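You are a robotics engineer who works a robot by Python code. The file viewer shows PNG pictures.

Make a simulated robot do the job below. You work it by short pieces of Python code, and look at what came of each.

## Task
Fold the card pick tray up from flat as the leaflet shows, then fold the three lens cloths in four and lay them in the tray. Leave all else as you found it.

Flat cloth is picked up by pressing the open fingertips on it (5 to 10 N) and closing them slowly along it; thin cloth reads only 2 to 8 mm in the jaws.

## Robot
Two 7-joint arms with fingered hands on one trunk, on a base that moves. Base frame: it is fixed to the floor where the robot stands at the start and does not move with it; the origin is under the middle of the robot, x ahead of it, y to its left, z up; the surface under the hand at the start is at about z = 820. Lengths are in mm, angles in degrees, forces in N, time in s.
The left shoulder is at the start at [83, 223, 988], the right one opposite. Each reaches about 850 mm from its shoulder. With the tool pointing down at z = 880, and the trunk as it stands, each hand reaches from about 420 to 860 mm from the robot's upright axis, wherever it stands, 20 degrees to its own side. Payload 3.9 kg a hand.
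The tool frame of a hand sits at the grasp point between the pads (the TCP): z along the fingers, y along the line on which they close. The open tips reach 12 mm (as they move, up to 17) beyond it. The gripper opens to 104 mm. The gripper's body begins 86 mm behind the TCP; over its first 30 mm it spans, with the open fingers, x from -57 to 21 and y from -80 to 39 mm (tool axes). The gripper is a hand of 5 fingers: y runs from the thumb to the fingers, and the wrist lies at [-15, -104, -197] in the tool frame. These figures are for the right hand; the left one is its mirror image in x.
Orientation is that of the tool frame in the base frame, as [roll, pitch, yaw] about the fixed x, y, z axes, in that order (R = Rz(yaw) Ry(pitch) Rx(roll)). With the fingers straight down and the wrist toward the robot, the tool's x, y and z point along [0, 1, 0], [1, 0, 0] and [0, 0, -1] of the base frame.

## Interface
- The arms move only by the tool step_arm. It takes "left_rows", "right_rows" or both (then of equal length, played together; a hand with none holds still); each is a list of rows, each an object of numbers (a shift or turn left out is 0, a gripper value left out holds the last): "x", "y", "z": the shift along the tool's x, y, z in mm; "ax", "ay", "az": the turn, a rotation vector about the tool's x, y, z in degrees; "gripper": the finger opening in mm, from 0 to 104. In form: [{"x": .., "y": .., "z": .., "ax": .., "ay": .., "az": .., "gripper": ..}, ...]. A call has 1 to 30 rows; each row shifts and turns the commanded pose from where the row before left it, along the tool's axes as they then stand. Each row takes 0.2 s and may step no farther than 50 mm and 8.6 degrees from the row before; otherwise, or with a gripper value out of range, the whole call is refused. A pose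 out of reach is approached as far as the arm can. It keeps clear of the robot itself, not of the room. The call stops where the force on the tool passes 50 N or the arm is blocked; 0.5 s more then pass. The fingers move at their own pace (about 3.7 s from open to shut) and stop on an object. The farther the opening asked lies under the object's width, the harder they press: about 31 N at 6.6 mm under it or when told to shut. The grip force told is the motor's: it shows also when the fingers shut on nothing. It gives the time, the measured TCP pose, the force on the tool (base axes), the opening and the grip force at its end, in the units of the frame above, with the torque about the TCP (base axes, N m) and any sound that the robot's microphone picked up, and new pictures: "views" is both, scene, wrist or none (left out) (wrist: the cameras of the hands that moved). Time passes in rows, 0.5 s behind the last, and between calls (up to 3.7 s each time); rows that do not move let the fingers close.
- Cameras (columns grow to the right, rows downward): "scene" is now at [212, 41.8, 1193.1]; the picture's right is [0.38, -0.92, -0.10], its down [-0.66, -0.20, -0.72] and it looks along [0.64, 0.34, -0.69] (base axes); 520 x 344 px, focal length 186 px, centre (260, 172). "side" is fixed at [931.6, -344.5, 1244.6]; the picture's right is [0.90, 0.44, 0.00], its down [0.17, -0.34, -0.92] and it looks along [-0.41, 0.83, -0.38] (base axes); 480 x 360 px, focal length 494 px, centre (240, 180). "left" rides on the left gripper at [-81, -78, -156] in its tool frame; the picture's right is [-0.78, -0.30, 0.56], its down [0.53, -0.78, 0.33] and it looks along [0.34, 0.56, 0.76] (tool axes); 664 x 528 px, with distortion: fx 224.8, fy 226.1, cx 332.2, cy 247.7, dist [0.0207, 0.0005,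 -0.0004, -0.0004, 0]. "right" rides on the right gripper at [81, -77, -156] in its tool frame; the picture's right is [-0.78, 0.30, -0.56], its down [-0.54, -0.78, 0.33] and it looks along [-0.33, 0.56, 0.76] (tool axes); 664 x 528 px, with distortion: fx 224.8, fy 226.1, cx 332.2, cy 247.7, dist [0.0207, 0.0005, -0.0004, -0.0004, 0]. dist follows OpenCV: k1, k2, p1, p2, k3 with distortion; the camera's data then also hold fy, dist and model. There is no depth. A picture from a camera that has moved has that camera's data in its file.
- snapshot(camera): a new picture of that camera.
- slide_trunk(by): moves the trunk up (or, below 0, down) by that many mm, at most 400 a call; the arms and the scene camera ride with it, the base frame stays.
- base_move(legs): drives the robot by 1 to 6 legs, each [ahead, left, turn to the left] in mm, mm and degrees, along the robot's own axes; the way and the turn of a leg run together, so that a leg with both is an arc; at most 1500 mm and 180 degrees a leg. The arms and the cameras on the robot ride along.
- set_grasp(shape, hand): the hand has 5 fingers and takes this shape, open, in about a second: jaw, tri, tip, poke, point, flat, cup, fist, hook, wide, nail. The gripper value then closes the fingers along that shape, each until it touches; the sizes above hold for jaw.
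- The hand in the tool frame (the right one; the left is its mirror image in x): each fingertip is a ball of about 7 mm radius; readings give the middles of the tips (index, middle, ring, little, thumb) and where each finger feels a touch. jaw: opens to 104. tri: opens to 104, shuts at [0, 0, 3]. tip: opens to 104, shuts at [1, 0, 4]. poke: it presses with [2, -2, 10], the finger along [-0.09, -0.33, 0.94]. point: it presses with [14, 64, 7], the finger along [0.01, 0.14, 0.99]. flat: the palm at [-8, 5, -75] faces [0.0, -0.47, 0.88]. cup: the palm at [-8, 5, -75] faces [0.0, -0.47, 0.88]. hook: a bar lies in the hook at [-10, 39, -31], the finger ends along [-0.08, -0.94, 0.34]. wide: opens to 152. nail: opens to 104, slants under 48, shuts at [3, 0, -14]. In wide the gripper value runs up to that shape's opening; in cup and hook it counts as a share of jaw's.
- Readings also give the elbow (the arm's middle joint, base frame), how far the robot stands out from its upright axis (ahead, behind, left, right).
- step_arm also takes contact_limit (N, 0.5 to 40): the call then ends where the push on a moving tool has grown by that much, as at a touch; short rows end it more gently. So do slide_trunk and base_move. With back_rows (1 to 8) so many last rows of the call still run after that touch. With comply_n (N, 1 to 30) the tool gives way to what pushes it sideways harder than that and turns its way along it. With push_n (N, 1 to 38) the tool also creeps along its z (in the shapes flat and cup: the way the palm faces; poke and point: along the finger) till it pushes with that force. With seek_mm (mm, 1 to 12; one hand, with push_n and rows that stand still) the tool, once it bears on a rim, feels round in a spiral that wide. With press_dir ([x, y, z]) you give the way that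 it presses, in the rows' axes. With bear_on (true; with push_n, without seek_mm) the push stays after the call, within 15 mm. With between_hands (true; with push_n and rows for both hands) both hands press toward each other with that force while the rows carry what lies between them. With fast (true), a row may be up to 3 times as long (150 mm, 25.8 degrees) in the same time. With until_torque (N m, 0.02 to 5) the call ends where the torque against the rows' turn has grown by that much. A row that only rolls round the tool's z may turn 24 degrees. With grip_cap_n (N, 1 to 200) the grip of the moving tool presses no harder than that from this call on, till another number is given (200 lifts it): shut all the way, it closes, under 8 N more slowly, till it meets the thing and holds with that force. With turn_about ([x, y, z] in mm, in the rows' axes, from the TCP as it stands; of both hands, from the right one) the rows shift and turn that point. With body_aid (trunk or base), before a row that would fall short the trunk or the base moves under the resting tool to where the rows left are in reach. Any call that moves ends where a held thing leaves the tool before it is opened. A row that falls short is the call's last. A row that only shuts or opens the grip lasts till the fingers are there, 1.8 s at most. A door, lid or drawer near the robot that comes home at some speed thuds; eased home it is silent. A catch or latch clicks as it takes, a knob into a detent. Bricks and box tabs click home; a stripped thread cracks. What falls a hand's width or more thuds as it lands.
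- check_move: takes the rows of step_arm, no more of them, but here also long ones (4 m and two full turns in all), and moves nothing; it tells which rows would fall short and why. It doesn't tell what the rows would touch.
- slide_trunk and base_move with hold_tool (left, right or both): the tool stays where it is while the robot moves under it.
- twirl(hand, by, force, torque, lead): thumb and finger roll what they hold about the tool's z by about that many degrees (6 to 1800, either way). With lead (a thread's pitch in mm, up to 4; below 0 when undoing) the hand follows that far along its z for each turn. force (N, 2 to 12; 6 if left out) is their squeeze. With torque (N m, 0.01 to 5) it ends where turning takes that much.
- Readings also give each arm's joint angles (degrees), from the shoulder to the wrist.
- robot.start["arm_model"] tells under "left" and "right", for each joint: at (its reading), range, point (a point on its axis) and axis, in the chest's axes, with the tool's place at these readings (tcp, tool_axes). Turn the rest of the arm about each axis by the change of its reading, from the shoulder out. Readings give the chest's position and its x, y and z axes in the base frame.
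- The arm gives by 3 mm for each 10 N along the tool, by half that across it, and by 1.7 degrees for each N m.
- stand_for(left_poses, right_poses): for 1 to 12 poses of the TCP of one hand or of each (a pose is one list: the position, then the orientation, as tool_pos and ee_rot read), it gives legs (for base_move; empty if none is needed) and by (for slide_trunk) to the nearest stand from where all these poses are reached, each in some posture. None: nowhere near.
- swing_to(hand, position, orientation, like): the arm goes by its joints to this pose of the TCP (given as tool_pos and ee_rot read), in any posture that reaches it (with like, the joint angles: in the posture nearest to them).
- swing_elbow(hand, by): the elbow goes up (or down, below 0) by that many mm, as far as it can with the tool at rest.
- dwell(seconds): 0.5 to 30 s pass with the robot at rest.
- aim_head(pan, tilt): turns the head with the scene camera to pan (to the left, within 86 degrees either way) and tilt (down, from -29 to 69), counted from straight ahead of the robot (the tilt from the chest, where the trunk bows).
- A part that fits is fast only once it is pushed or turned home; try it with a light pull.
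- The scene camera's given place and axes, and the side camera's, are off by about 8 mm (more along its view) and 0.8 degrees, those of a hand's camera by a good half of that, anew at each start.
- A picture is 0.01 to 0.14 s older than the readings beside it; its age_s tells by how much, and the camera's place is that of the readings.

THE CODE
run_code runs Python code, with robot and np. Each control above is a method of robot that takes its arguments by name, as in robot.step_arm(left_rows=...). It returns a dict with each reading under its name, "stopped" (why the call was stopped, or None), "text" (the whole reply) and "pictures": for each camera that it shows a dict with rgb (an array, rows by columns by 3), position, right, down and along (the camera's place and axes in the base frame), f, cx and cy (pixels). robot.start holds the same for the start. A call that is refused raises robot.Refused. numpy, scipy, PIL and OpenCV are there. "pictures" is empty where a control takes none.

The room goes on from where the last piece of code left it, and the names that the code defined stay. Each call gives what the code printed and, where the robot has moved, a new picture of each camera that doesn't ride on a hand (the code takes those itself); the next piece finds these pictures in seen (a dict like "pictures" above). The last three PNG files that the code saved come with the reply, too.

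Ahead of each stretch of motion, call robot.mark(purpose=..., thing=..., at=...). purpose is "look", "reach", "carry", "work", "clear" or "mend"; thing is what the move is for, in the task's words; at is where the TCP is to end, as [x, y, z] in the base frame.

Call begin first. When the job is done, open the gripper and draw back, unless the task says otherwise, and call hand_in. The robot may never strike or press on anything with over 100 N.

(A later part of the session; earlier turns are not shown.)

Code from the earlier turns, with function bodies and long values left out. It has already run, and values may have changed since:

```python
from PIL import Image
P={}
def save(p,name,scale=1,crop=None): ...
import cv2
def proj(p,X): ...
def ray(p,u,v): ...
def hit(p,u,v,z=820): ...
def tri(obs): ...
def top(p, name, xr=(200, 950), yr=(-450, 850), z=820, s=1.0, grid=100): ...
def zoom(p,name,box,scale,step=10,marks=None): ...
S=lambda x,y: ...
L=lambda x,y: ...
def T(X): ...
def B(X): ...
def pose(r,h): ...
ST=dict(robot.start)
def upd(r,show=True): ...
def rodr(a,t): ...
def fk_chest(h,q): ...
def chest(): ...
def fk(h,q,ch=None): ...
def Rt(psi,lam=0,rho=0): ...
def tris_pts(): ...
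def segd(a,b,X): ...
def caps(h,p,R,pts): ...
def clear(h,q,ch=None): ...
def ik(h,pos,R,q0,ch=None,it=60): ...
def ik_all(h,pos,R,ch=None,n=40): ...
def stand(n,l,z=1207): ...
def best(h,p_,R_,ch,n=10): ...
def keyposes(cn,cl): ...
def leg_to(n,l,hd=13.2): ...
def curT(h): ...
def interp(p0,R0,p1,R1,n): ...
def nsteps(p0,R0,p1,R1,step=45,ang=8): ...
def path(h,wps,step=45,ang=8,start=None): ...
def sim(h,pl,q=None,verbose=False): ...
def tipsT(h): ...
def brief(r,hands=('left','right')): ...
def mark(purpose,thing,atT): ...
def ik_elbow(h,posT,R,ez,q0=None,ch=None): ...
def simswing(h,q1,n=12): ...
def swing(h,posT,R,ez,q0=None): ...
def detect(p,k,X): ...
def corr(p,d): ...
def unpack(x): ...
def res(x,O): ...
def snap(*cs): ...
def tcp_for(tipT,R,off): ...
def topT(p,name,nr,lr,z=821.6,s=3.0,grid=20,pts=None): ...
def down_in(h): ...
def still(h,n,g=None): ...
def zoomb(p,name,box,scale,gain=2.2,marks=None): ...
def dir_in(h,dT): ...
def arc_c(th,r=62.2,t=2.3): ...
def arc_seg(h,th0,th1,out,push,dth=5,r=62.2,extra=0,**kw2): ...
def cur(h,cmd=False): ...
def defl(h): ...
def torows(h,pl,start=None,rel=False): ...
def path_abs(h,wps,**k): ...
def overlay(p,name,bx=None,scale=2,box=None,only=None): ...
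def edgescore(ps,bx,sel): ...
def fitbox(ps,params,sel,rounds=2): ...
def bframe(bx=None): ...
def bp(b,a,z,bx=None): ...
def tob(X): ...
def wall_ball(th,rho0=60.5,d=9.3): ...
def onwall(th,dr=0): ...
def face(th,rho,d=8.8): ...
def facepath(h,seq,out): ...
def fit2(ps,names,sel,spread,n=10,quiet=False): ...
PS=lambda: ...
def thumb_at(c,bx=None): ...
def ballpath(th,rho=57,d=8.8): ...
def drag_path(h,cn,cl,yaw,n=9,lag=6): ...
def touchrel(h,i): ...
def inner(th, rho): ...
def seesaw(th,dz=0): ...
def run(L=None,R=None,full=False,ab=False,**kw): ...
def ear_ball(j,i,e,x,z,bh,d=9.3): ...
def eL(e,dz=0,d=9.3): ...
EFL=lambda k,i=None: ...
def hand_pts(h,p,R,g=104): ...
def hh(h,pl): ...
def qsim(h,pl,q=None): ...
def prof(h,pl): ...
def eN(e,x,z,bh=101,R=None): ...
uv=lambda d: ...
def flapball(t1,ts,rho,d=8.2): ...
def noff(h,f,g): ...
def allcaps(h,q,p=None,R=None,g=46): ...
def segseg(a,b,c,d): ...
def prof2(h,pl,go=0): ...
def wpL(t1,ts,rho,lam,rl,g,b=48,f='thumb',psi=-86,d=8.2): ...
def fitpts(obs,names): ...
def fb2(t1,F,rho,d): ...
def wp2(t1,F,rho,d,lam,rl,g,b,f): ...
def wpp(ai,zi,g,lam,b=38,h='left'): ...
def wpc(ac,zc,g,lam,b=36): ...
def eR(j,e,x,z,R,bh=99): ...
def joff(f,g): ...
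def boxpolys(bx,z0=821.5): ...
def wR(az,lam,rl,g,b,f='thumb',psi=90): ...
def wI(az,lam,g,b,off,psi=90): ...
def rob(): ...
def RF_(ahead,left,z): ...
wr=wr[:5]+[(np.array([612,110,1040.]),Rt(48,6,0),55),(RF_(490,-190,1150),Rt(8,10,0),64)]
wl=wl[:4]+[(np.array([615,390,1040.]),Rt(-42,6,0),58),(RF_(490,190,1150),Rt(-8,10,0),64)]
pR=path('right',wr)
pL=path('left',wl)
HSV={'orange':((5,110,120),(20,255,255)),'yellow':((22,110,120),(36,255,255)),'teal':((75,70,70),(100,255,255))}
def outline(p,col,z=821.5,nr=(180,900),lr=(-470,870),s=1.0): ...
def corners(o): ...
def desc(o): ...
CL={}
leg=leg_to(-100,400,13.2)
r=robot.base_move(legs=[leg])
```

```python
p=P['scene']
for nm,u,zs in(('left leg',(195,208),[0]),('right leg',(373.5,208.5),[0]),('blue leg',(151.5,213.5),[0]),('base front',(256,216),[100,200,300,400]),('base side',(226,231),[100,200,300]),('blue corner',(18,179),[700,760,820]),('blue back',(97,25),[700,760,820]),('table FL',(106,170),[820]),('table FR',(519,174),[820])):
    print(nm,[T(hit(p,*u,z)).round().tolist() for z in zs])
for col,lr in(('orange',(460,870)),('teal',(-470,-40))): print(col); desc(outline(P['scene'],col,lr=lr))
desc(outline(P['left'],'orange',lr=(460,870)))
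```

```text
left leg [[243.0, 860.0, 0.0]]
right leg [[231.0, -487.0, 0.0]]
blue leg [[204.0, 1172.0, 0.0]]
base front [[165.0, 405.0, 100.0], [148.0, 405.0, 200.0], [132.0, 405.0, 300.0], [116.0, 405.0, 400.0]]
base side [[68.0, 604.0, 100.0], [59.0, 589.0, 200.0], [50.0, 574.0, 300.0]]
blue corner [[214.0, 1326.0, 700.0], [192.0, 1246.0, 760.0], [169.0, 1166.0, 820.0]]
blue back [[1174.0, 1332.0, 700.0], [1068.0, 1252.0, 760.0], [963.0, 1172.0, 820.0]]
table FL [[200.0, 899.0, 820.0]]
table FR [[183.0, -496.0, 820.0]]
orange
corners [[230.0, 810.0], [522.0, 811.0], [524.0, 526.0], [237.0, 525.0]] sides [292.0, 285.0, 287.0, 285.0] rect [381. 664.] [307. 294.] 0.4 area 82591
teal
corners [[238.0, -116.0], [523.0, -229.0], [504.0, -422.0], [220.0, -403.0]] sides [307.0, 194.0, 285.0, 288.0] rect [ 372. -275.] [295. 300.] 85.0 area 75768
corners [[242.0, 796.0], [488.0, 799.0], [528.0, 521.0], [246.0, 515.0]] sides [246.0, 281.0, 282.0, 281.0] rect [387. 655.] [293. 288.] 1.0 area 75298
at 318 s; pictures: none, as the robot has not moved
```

```python
leg=leg_to(-100,672,13.2); print(leg)
r=robot.base_move(legs=[leg]); upd(r,False); print(r['stopped'],rob(),curT('left'),curT('right'))
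snap('scene','left','right','side')
for c in('scene','left','right','side'):
    try: print(c,end=' '); desc(outline(P[c],'orange',lr=(460,870),nr=(180,600)))
    except Exception as e: print(e)
topT(P['scene'],'a.png',(180,600),(460,880),821.5,2,20); topT(P['right'],'b.png',(180,600),(460,880),821.5,2,20);
```

```text
[3.6, 271.0, 0.0]
None (np.float64(-90.7), np.float64(670.2), -0.29999999999999893) [ 398.4  863.9 1135.3] [ 398.6  487.7 1139. ]
scene corners [[226.0, 807.0], [512.0, 814.0], [518.0, 521.0], [234.0, 521.0]] sides [286.0, 293.0, 284.0, 286.0] rect [380. 662.] [304. 299.] 1.3 area 83999
left corners [[234.0, 797.0], [519.0, 802.0], [529.0, 522.0], [401.0, 515.0]] sides [285.0, 280.0, 128.0, 328.0] rect [385. 657.] [295. 289.] 1.5 area 63946
right corners [[373.0, 796.0], [518.0, 802.0], [527.0, 522.0], [245.0, 515.0]] sides [145.0, 280.0, 282.0, 309.0] rect [388. 658.] [292. 287.] 90.0 area 68780
side corners [[260.0, 710.0], [441.0, 611.0], [450.0, 520.0], [339.0, 524.0]] sides [206.0, 91.0, 111.0, 202.0] rect [344. 598.] [129. 263.] 56.9 area 17423
at 321 s; pictures: scene, side, a.png, b.png
```

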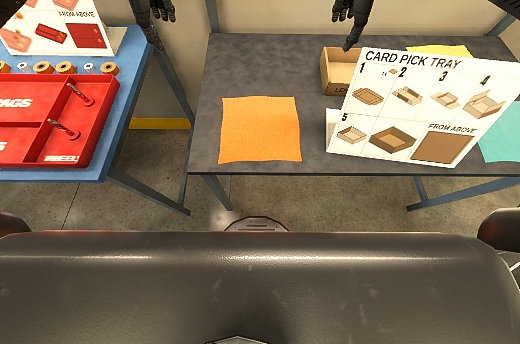

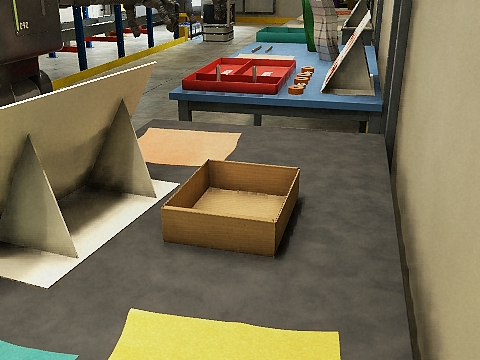

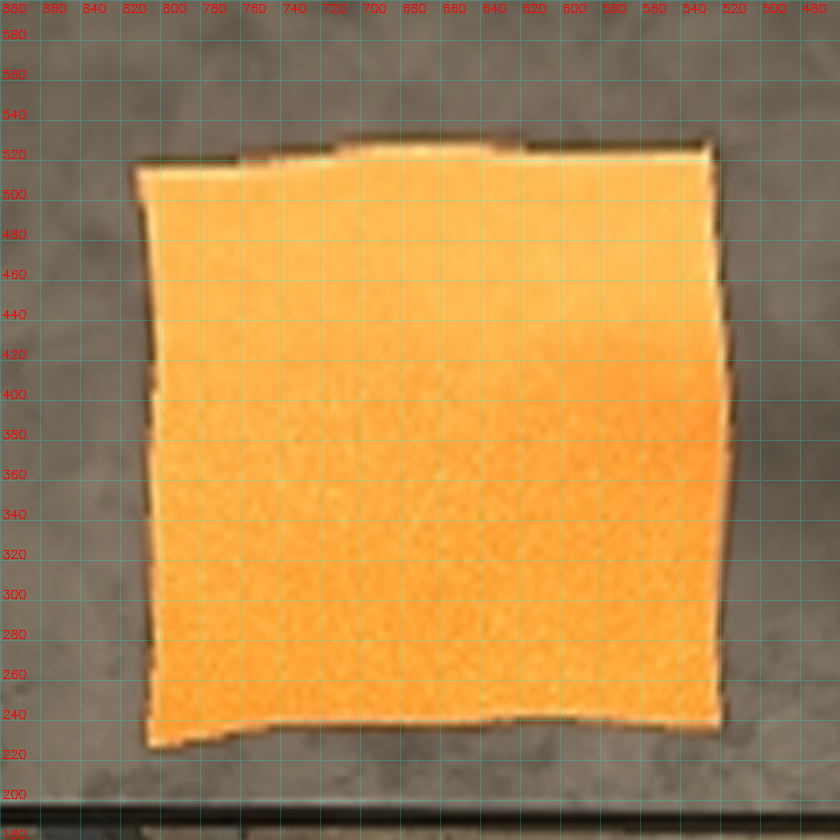

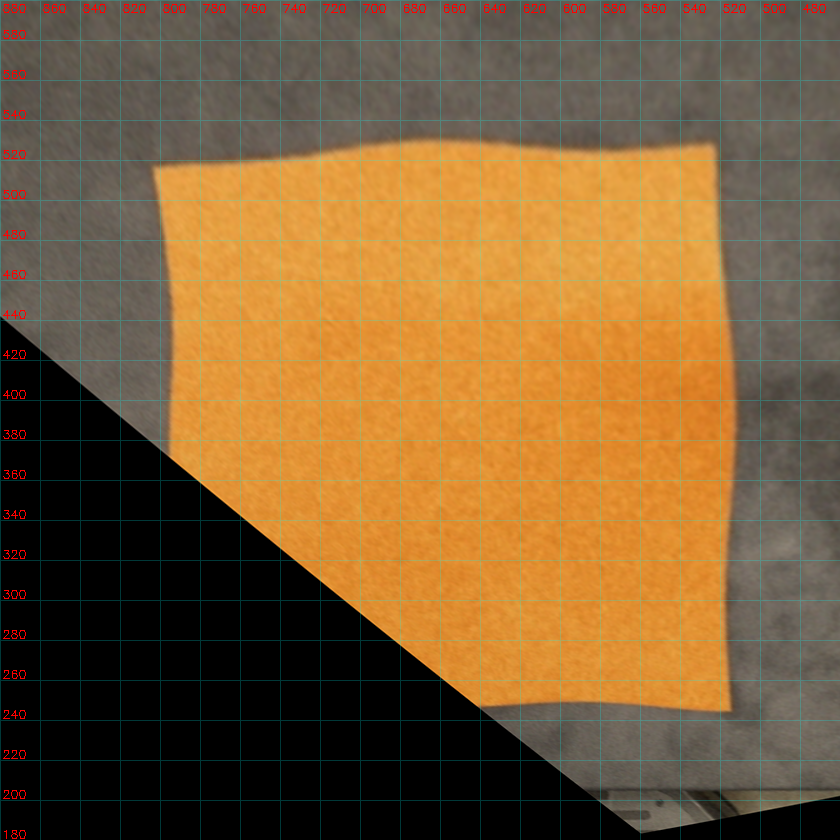

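```python
RGr=Rt(6,0.5,4); RGl=Rt(-2,0.5,-4); gr=np.array([386,556,838.]); gl=np.array([379,756,838.])
pR=path('right',[(np.array([392,552,1105.]),Rt(7,7,3),64,2),(gr+[0,0,30],RGr,64,6),(gr,RGr,64,2)])
pL=path('left',[(np.array([392,820,1100.]),Rt(-6,7,-3),64,2),(gl+[0,0,30],RGl,64,6),(gl,RGl,64,2)])
qr=prof('right',pR); ql=prof('left',pL); print(len(pR),len(pL),T(fk('right',qr)[2][3]),T(fk('left',ql)[2][3]))
def both(pL,pR,g=40):
    ql=np.array(ST['left_joint angles'],float); qr=np.array(ST['right_joint angles'],float); n=max(len(pL),len(pR)); out=[]
    ol=cur('left')[0]-fk('left',ql)[0]; orr=cur('right')[0]-fk('right',qr)[0]
    for i in range(n):
        a=pL[min(i,len(pL)-1)]; b=pR[min(i,len(pR)-1)]
        ql,_=ik('left',a[0]-ol,a[1],ql); qr,_=ik('right',b[0]-orr,b[1],qr); cl=allcaps('left',ql,a[0],a[1],g); cr=allcaps('right',qr,b[0],b[1],g)
        out.append(min((round(segseg(x[0],x[1],y[0],y[1])-x[2]-y[2]),k+'-'+k2) for k,x in cl.items() for k2,y in cr.items()))
    print('hands',min(out))
both(pL,pR,64)
mark('reach','orange lens cloth',gr); r=run(L=pL,R=pR)
snap('left','right')
topT(P['left'],'a.png',(180,600),(460,880),821.5,2,20,pts=list(tipsT('left'))+list(tipsT('right'))); save(P['right'],'b.png')
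```

```text
97p 106p 86p 76p 70p 66p 62p 55w 51w 48w [71, 41, -97, 107, 32, -60, 79]
394c 371c 346c 325c 304c 283c 263c 244c 241c 238c [59, 35, -83, 107, 27, -71, 78]
10 10 [ 163.9  247.6 1113.1] [ 158.9 1066.3 1063.2]
hands (2, 'cam-cam')
t 323.3 stopped: None {}
  left TCP [378.4 754.8 837.8] F [ 0.4 -0.2  0.2] w 62.9 gf 0.1 idx [-232.5  460.9   13.7] thumb [-311.3  466.6   13.1] touch [] q [59, 35, -82, 107, 26, -72, 77] clr (237, 'cam')
  right TCP [385.9 556.1 838.1] F [-0.1 -0.1  0.1] w 62.4 gf 0.1 idx [-217.   280.9   13.2] thumb [-295.2  263.5   13.3] touch [] q [70, 41, -96, 107, 32, -60, 79] clr (48, 'wrist')
at 323 s; pictures: scene, side, a.png, b.png
```

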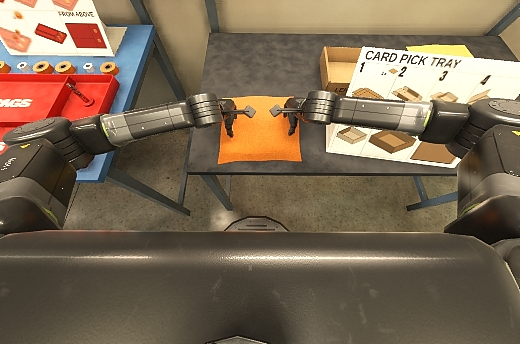

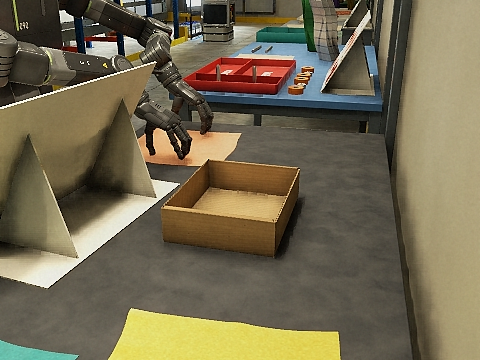

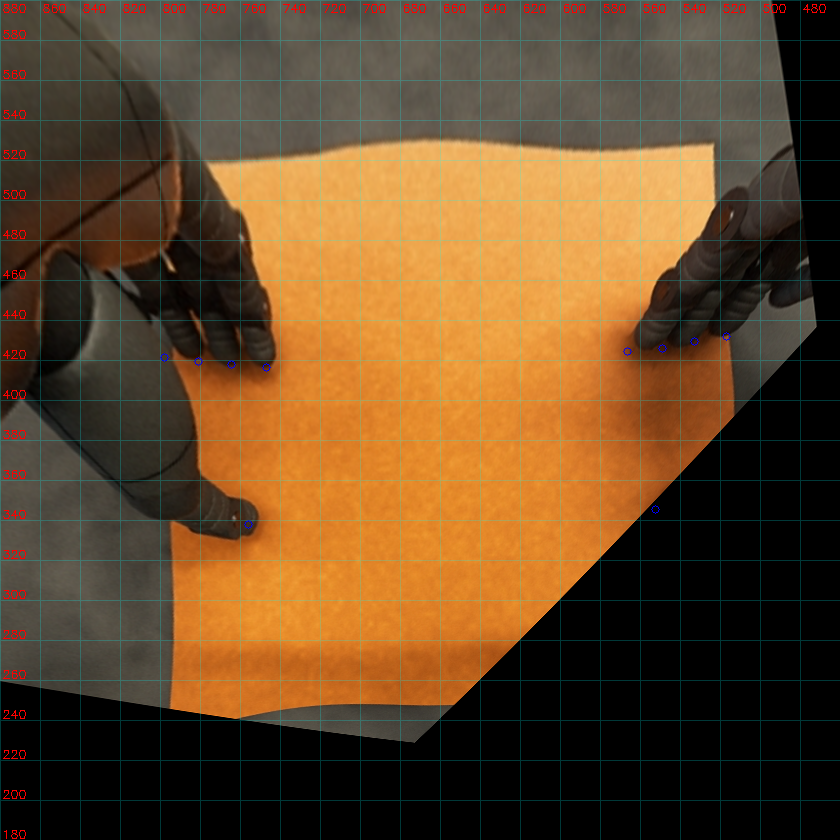

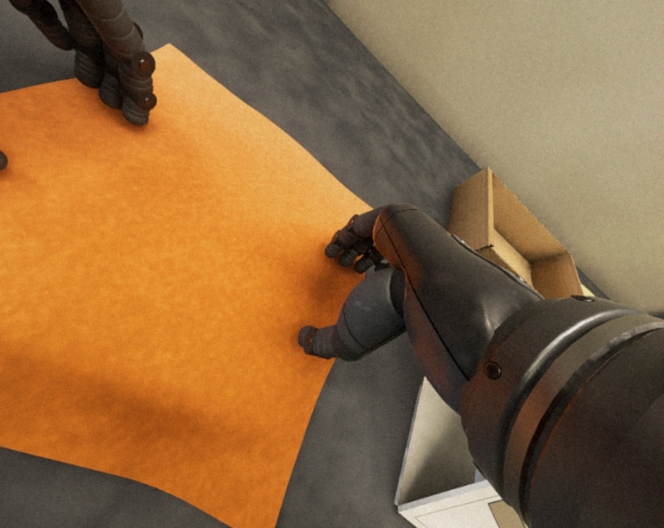

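```python
def gather(hs,g0=64,push=7,n0=4,step=4.5):
    gs=[None]*n0+[max(0,round(g,1)) for g in np.arange(g0-step,-step,-step)]+[0,0]
    a={('L' if h=='left' else 'R'):[(cur(h)[0],cur(h)[1],g) for g in gs] for h in hs}
    return run(**a,push_n=push)
mark('work','orange lens cloth: pinch its centre line',gr-[0,0,6])
r=gather(['left','right'])
snap('left','right'); save(P['left'],'a.png'); save(P['right'],'b.png')
```

```text
t 328.9 stopped: stopped in row 11 (right hand): the held thing left the tool; the commanded pose is now the measured one {'stopped in row 11 (right hand)': 'the held thing left the tool; the commanded pose is now the measured one'}
  left TCP [380.4 754.2 832. ] F [ 0.9 -0.2  1.8] w 23.1 gf 5.1 idx [-251.9  460.3    8.2] thumb [-282.4  465.3    9.2] touch [] q [58, 35, -82, 106, 25, -71, 77] clr (234, 'cam')
  right TCP [387.1 557.1 832. ] F [-0.7  0.1  4.5] w 30.4 gf 0.1 idx [-232.3  279.5    6.6] thumb [-274.2  267.7    8.6] touch [] q [69, 40, -96, 106, 30, -60, 79] clr (47, 'wrist')
at 329 s; pictures: scene, side, a.png, b.png
```

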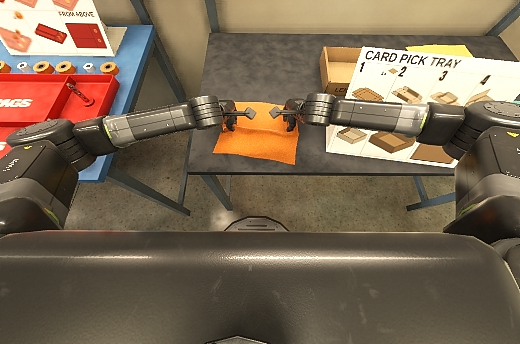

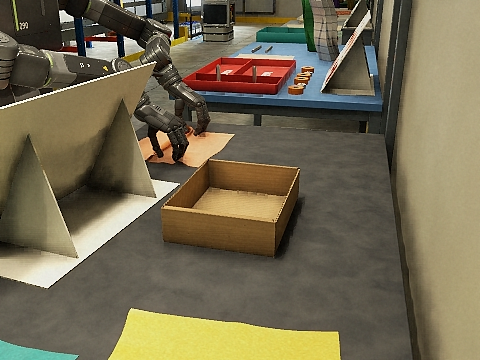

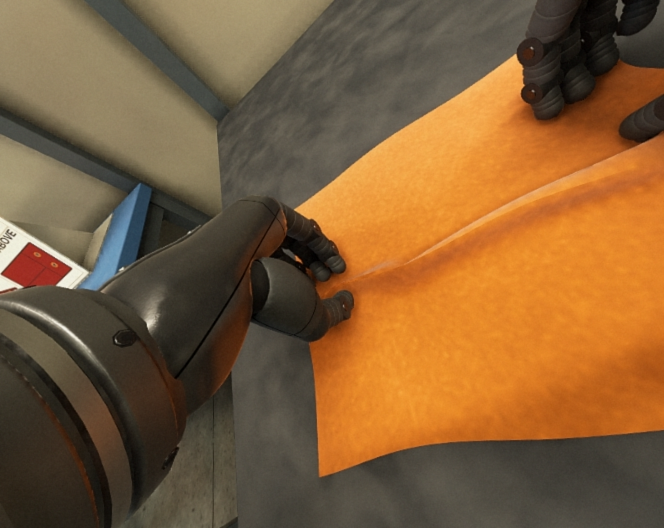

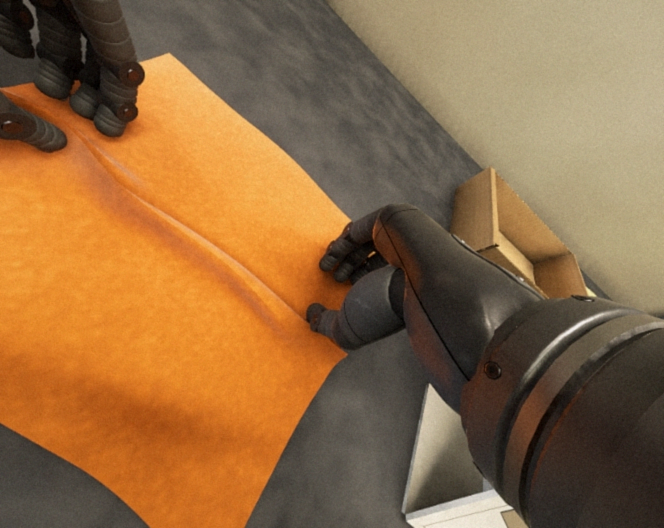

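```python
print(r['text'][:900])
Image.fromarray(P['left']['rgb']).crop((260,190,460,350)).resize((1000,800),Image.BICUBIC).save('a.png')
Image.fromarray(P['right']['rgb']).crop((200,200,400,380)).resize((1000,900),Image.BICUBIC).save('b.png')
Image.fromarray(P['right']['rgb']).crop((0,20,200,220)).resize((900,900),Image.BICUBIC).save('c.png')
```

```text
time: 328.9
left_tool_pos: [198.1, 821.1, 832.0]
left_ee_rot: [179.0, 3.9, 101.0]
left_wrist_force: [0.9, 0.0, 1.8]
left_mean force: [0.91, 0.18, 5.97]
left_moment: [0.03, 0.06, -0.01]
left_width: 23.1
left_finger_force: 5.1
left_shape: jaw
left_fingertips: [[-6.4, 16.9, 3.0], [11.0, 18.7, 3.2], [27.7, 14.6, -0.3], [42.6, 17.1, -11.5], [-1.3, -13.6, 1.2]]
left_joint angles: [57.9, 35.0, -82.2, 106.5, 25.0, -71.1, 77.1]
left_elbow: [-91.0, 1072.0, 1056.0]
right_tool_pos: [249.7, 630.8, 832.0]
right_ee_rot: [179.1, -4.0, 109.4]
right_wrist_force: [-0.7, -0.1, 4.5]
right_mean force: [0.67, 0.1, 5.86]
right_moment: [0.0, -0.05, 0.0]
right_width: 30.4
right_finger_force: 0.1
right_shape: jaw
right_fingertips: [[5.7, 22.5, 4.7], [-11.1, 21.4, 2.7], [-28.1, 24.2, 0.4], [-41.8, 26.5, -13.0], [0.5, -20.7, 1.6]]
right_joint angles: [69.4, 40.3, -95.9, 106.2, 30.5, -59.6, 79.4]
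right_elbow: [101.0,
at 329 s; pictures: a.png, b.png, c.png
```

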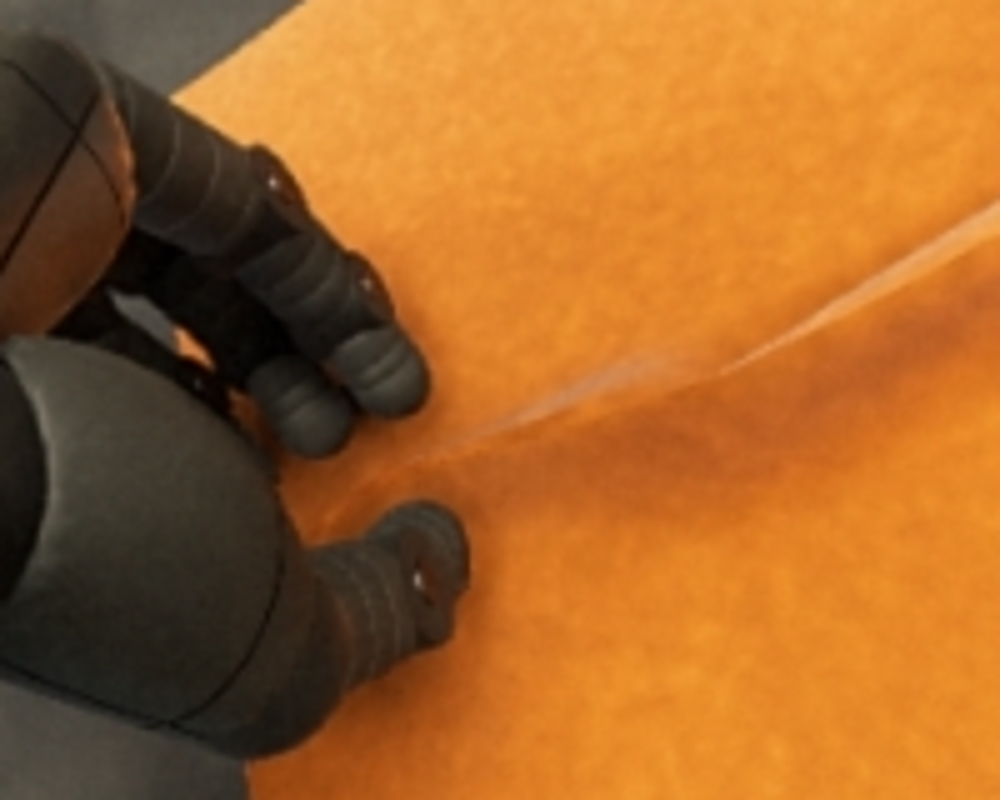

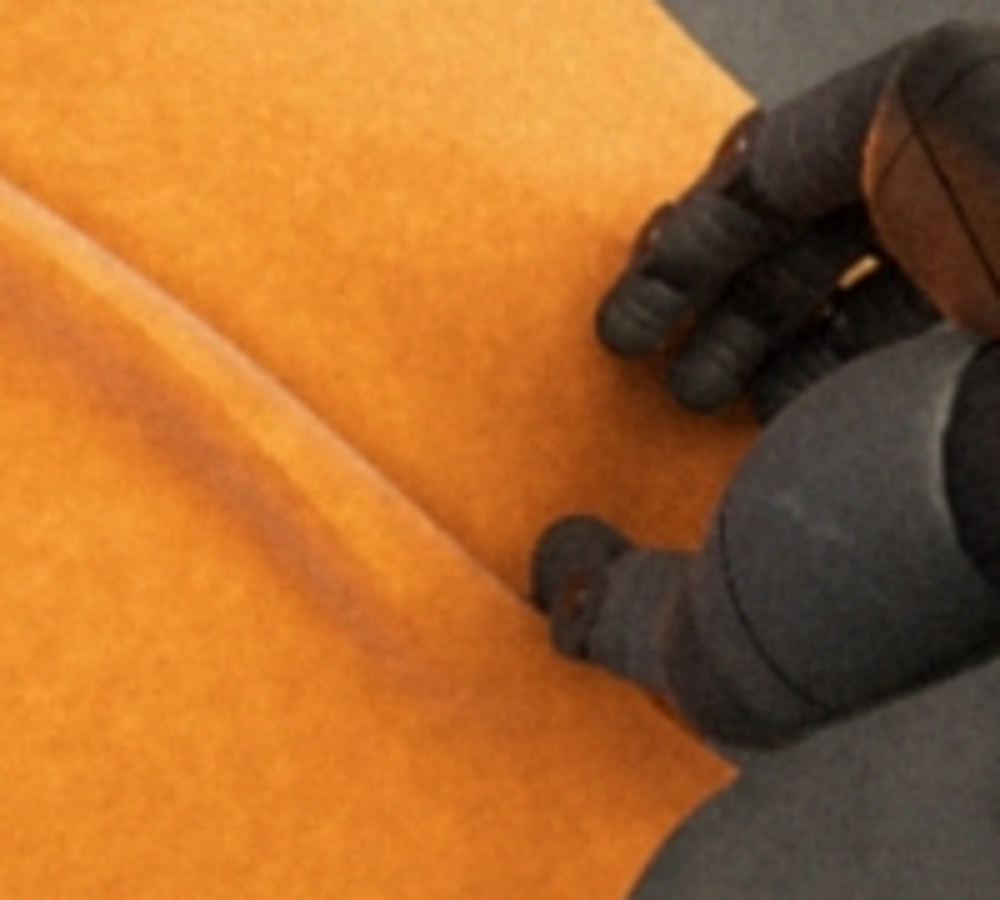

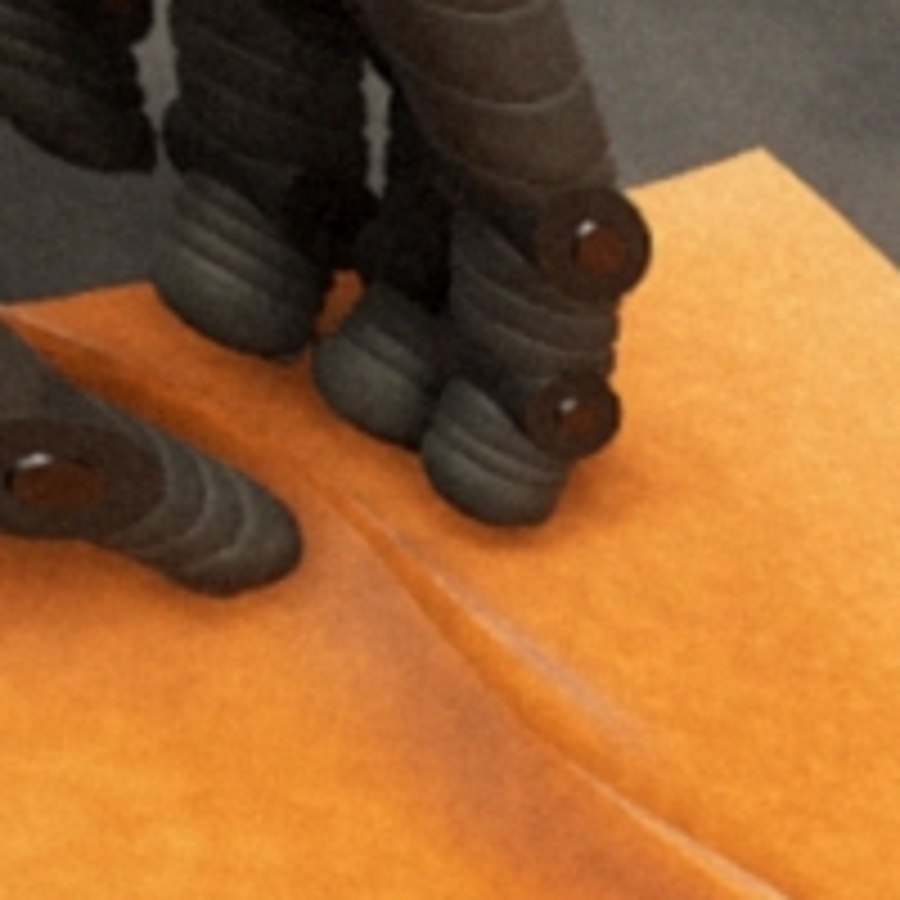

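```python
snap('scene'); tp=list(tipsT('left'))+list(tipsT('right'))
topT(P['left'],'a.png',(200,560),(480,860),821.5,2.4,20,pts=tp); topT(P['right'],'b.png',(200,560),(480,860),821.5,2.4,20,pts=tp); topT(P['scene'],'c.png',(200,560),(480,860),821.5,2.4,20,pts=tp);
```

```text
at 329 s; pictures: a.png, b.png, c.png
```

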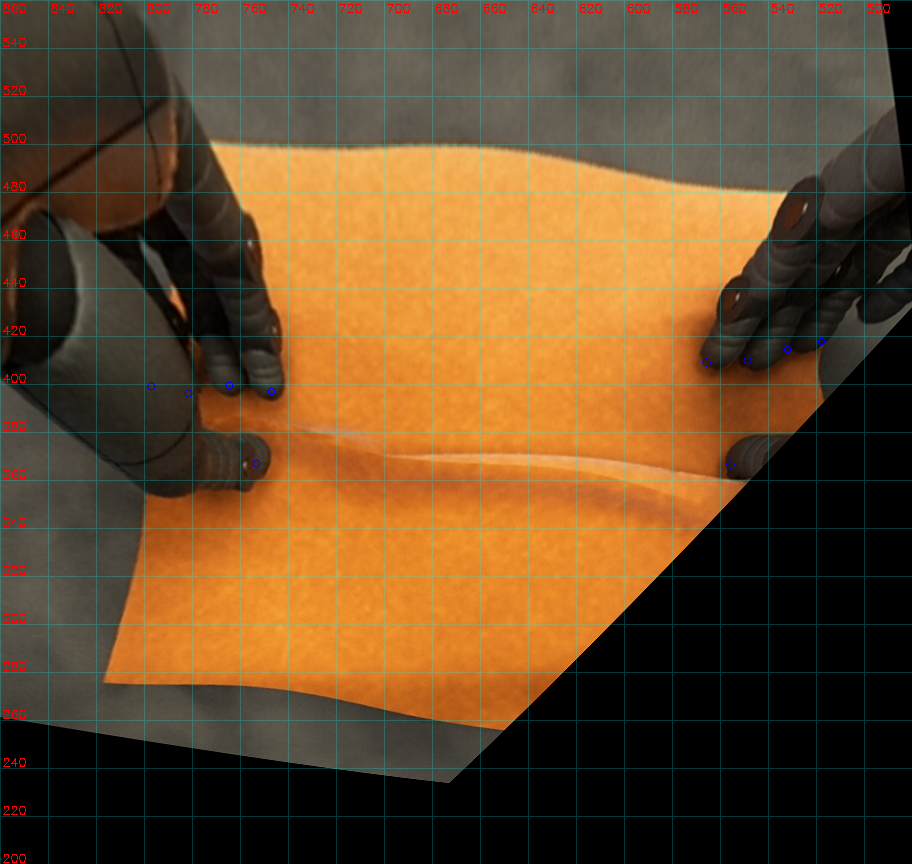

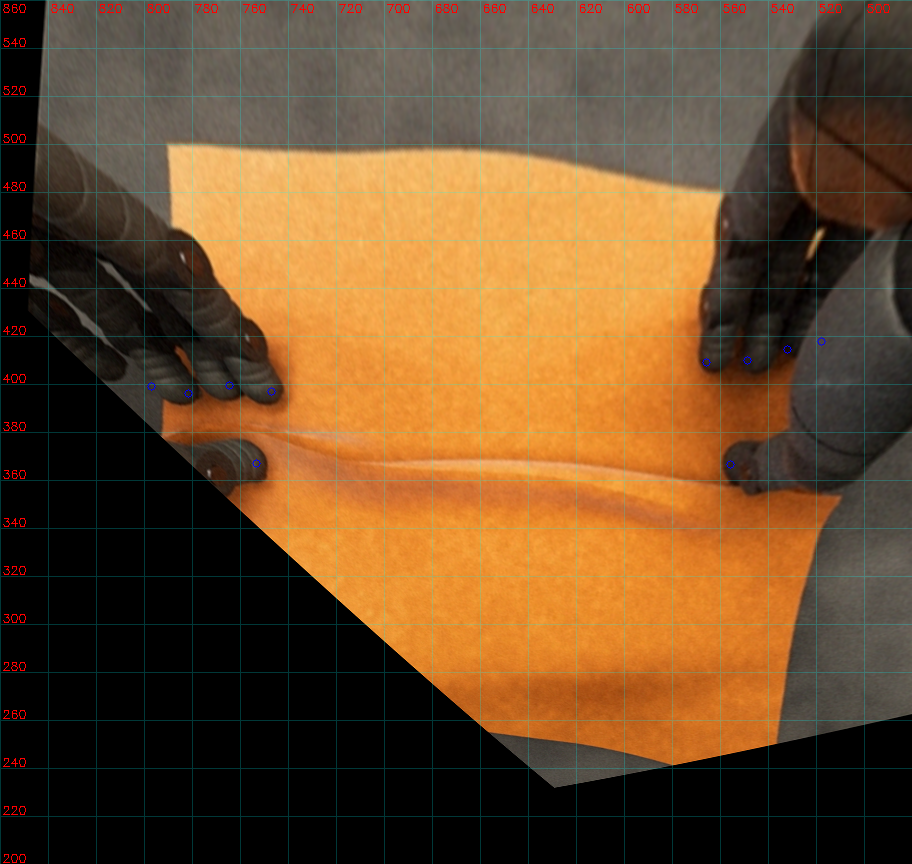

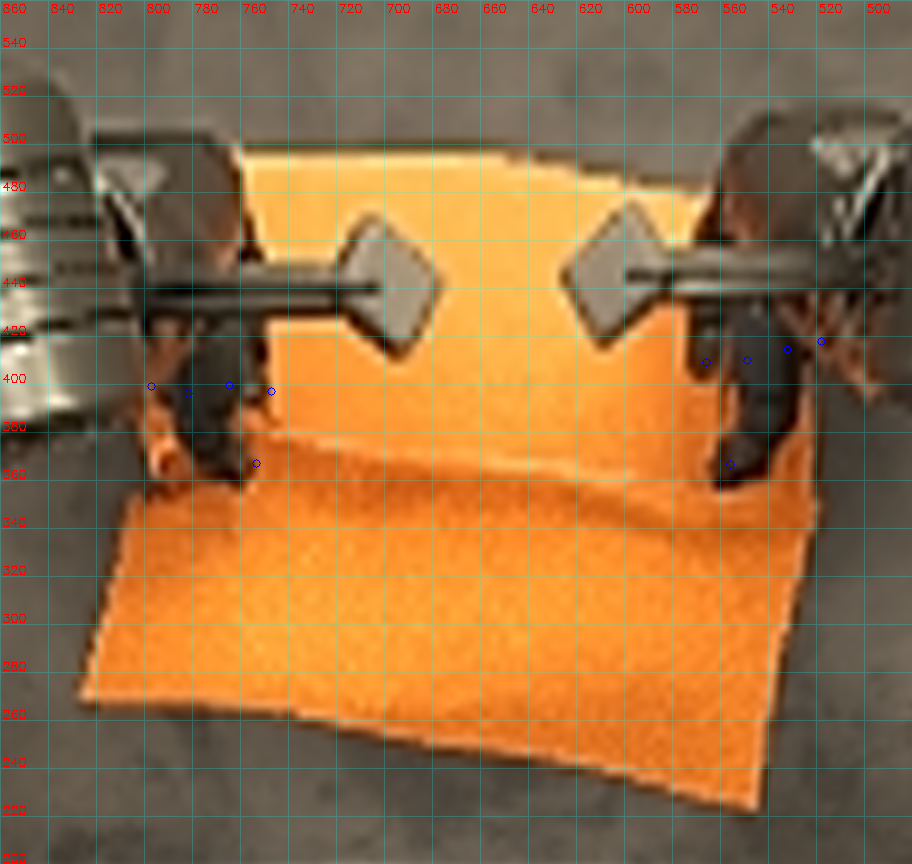

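```python
pr=curT('right')
r=run(L=[(cur('left')[0],cur('left')[1],g) for g in(None,19,15,11,7,3,0,0,0)],push_n=6)
RGr=Rt(0,3,0)
mark('mend','orange lens cloth: right pinch',np.array([352,558,845.]))
r=run(R=path('right',[(pr+[0,0,26],None,45,2),(np.array([360,560,860.]),RGr,56,3)]))
snap('left','right','scene'); tp=list(tipsT('left'))+list(tipsT('right'))
topT(P['left'],'a.png',(200,560),(480,860),821.5,2.4,20,pts=tp); topT(P['right'],'b.png',(200,560),(480,860),821.5,2.4,20,pts=tp); Image.fromarray(P['left']['rgb']).crop((260,190,460,350)).resize((1000,800),Image.BICUBIC).save('c.png')
```

```text
t 331.4 stopped: None {}
  left TCP [379.9 753.7 831.6] F [ 0.7 -0.3  5.3] w 2.1 gf 30.7 idx [-260.2  457.7    7.1] thumb [-262.3  464.    14.7] touch [] q [58, 35, -82, 106, 25, -71, 77] clr (235, 'cam')
t 333.6 stopped: None {}
  right TCP [360.8 559.5 857.6] F [-0.  -0.1  0. ] w 54.6 gf 0.1 idx [-244.5  279.4   34.1] thumb [-315.9  269.7   32. ] touch [] q [70, 39, -95, 114, 27, -76, 87] clr (70, 'palm')
at 334 s; pictures: scene, side, a.png, b.png, c.png
```

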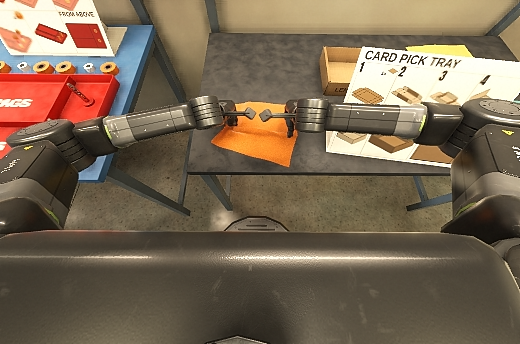

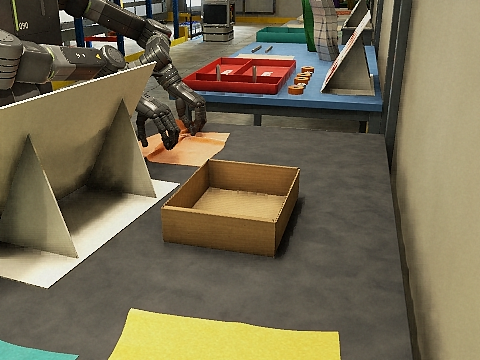

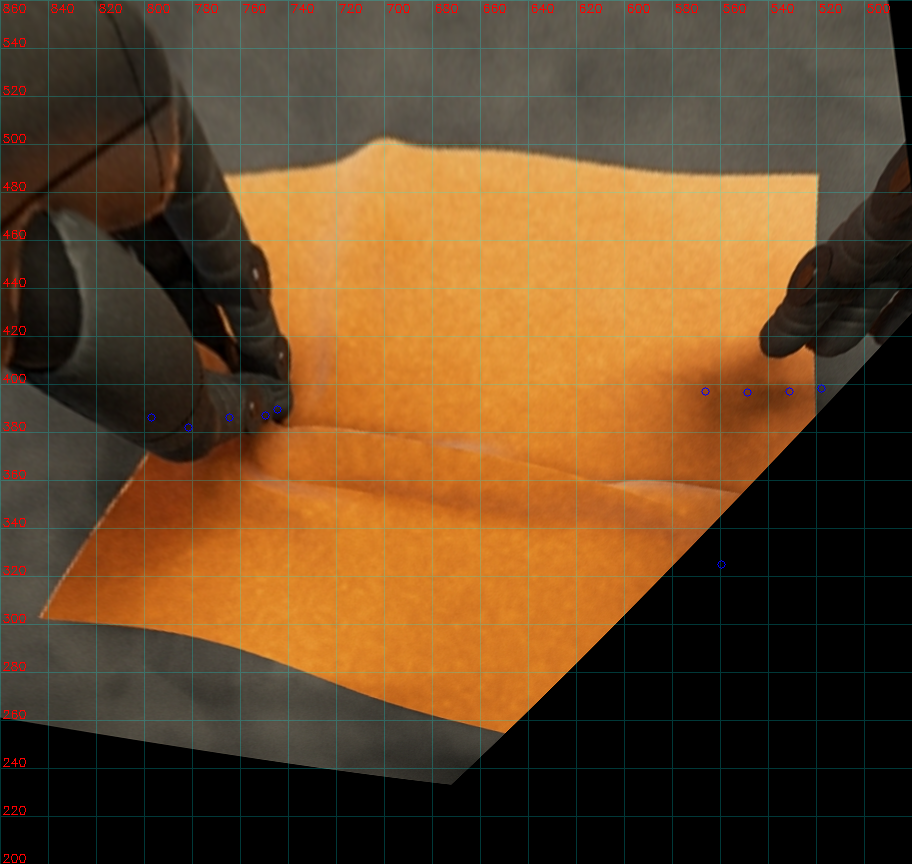

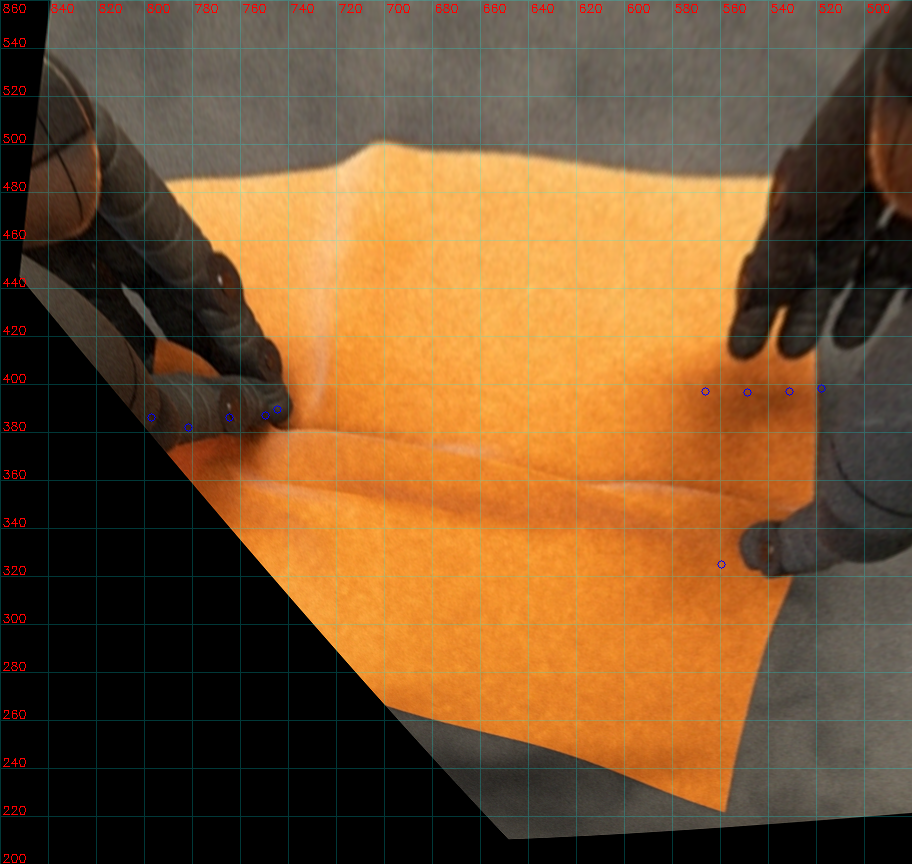

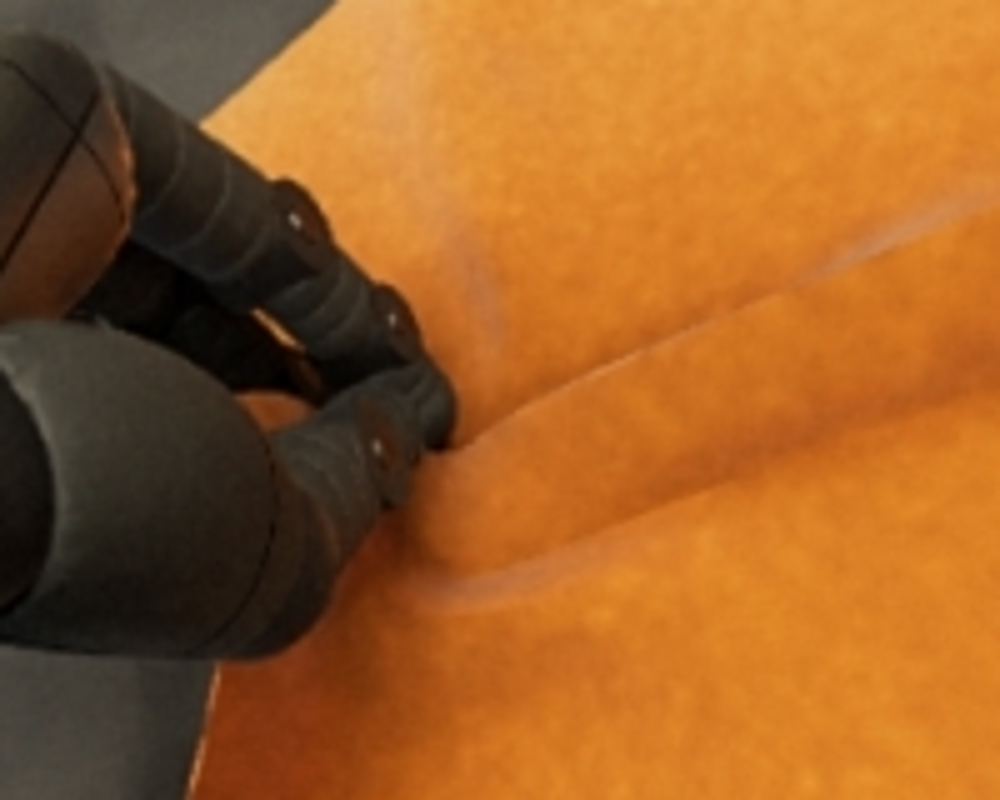

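```python
RGr=Rt(3,3,3); gr=np.array([353,562,838.])
pR=path('right',[(gr,RGr,52,2)]); both(still('left',1),pR,30)
mark('reach','orange lens cloth: right pinch',gr); r=run(R=pR)
mark('work','orange lens cloth: pinch its centre line',gr-[0,0,6]); r=gather(['right'],52,7,4,4)
snap('left','right','scene'); tp=list(tipsT('left'))+list(tipsT('right')); print(ST['right_fingertips'],r.get('right_mean force'))
topT(P['left'],'a.png',(200,560),(480,860),821.5,2.4,20,pts=tp); Image.fromarray(P['right']['rgb']).crop((200,200,400,380)).resize((1000,900),Image.BICUBIC).save('b.png')
```

```text
hands (-13, 'cam-cam')
t 334.4 stopped: None {}
  right TCP [352.7 562.  838.4] F [-0.1  0.   0.3] w 51.2 gf 0.1 idx [-256.1  283.1   15.5] thumb [-321.6  270.2   12. ] touch [] q [68, 41, -97, 115, 23, -69, 88] clr (66, 'palm')
t 340.2 stopped: None {}
  right TCP [354.5 563.1 829.8] F [ 0.9 -0.1  7.6] w 7.0 gf 30.7 idx [-279.4  288.1    6.2] thumb [-286.9  275.7    8.9] touch [] q [66, 40, -97, 114, 21, -68, 88] clr (66, 'palm')
[[12.4, 8.2, 3.3], [-9.7, 9.7, 2.3], [-27.1, 6.6, 0.0], [-42.4, 9.6, -12.1], [1.0, -0.2, -0.6]] [0.16, -0.27, 5.84]
at 340 s; pictures: scene, side, a.png, b.png
```

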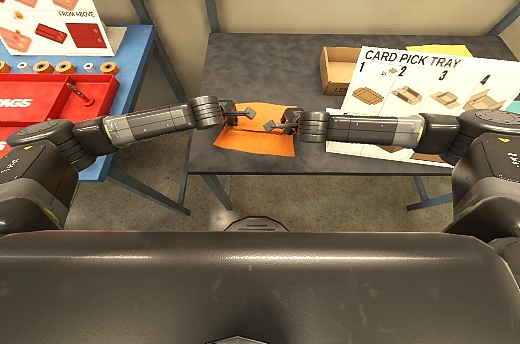

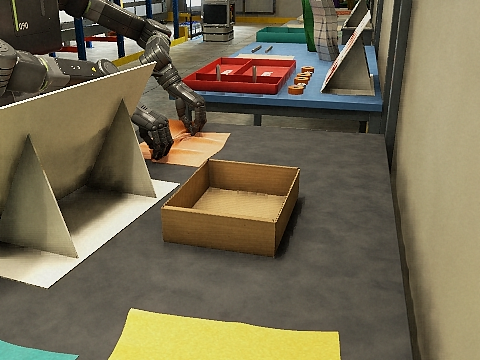

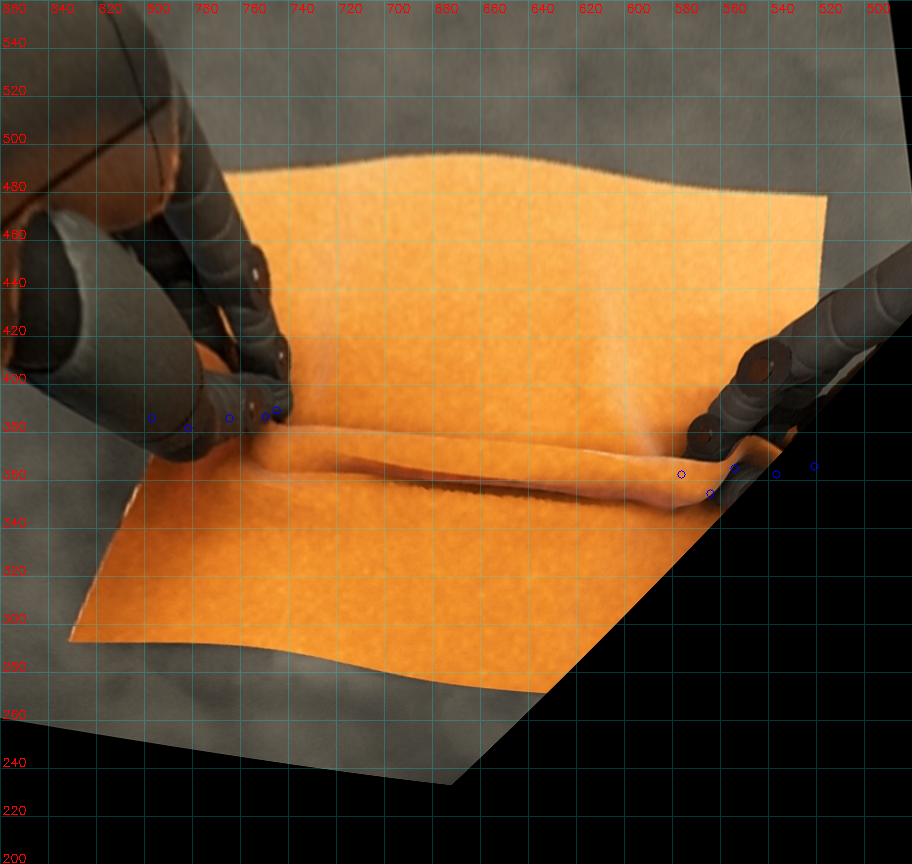

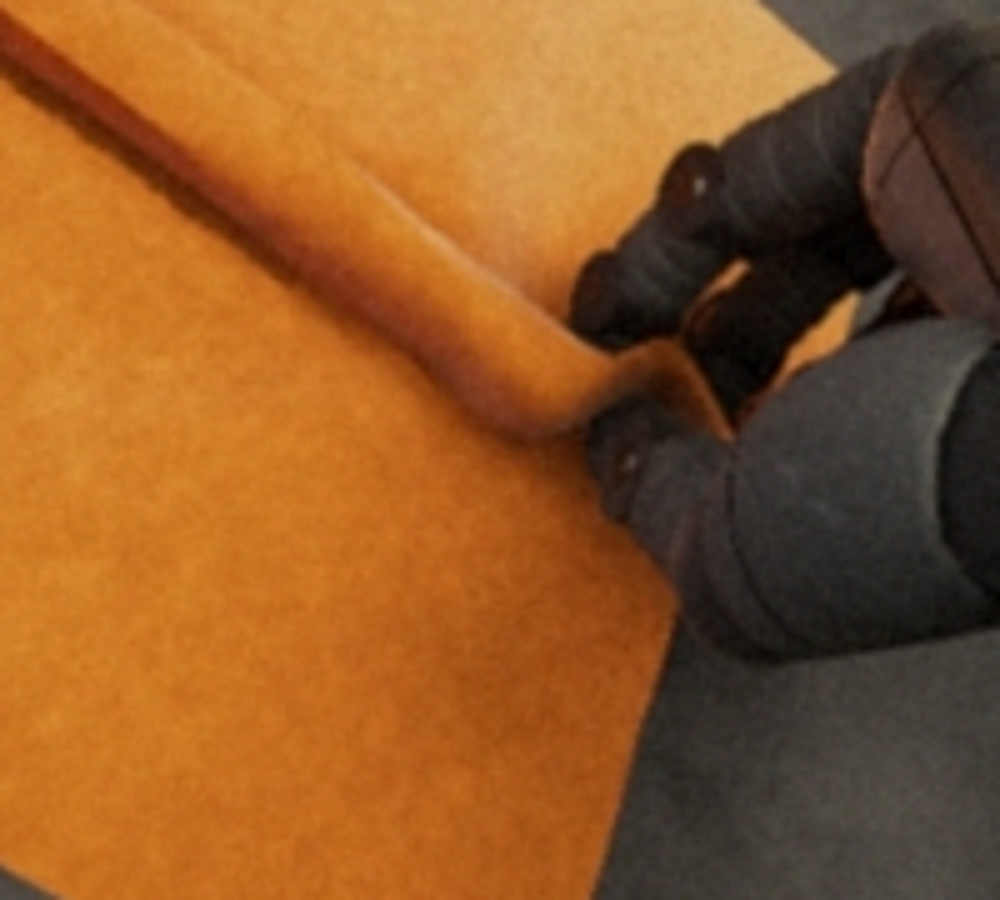

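```python
pl0,pr0=curT('left'),curT('right'); RGr=Rt(6,2,4); RGl=Rt(-4,2,-4)
pL=path('left',[(pl0+[0,0,12],None,0,2),(np.array([382,755,900.]),RGl,0,5),(np.array([386,756,975.]),RGl,0,6)])
pR=path('right',[(pr0+[0,0,12],None,0,2),(np.array([376,561,900.]),RGr,0,5),(np.array([388,560,975.]),RGr,0,6)])
prof('right',pR); both(pL,pR,5)
mark('work','orange lens cloth: first fold',np.array([388,560,975.])); r=run(L=pL,R=pR)
snap('left','right','scene','side'); save(P['left'],'a.png'); save(P['right'],'b.png'); Image.fromarray(P['side']['rgb']).crop((100,50,280,190)).resize((900,700),Image.BICUBIC).save('c.png')
```

```text
66p 67p 67p 67p 67p 67p 67p 68p 70p 71p 72p 73p 74p [84, 43, -88, 116, 48, -72, 74]
hands (-4, 'cam-cam')
t 343.3 stopped: None {}
  left TCP [386.9 754.8 972.6] F [ 0.6 -4.1  0.1] w 0.8 gf 31.2 idx [-252.6  459.1  146.8] thumb [-253.8  464.9  155. ] touch [] q [71, 37, -73, 115, 42, -83, 71] clr (270, 'cam')
  right TCP [388.6 560.2 971.7] F [-0.2  3.7 -0.3] w 2.6 gf 30.7 idx [-243.3  281.5  147.5] thumb [-249.8  271.1  150.8] touch [] q [83, 43, -88, 116, 48, -71, 74] clr (74, 'palm')
at 343 s; pictures: scene, side, a.png, b.png, c.png
```

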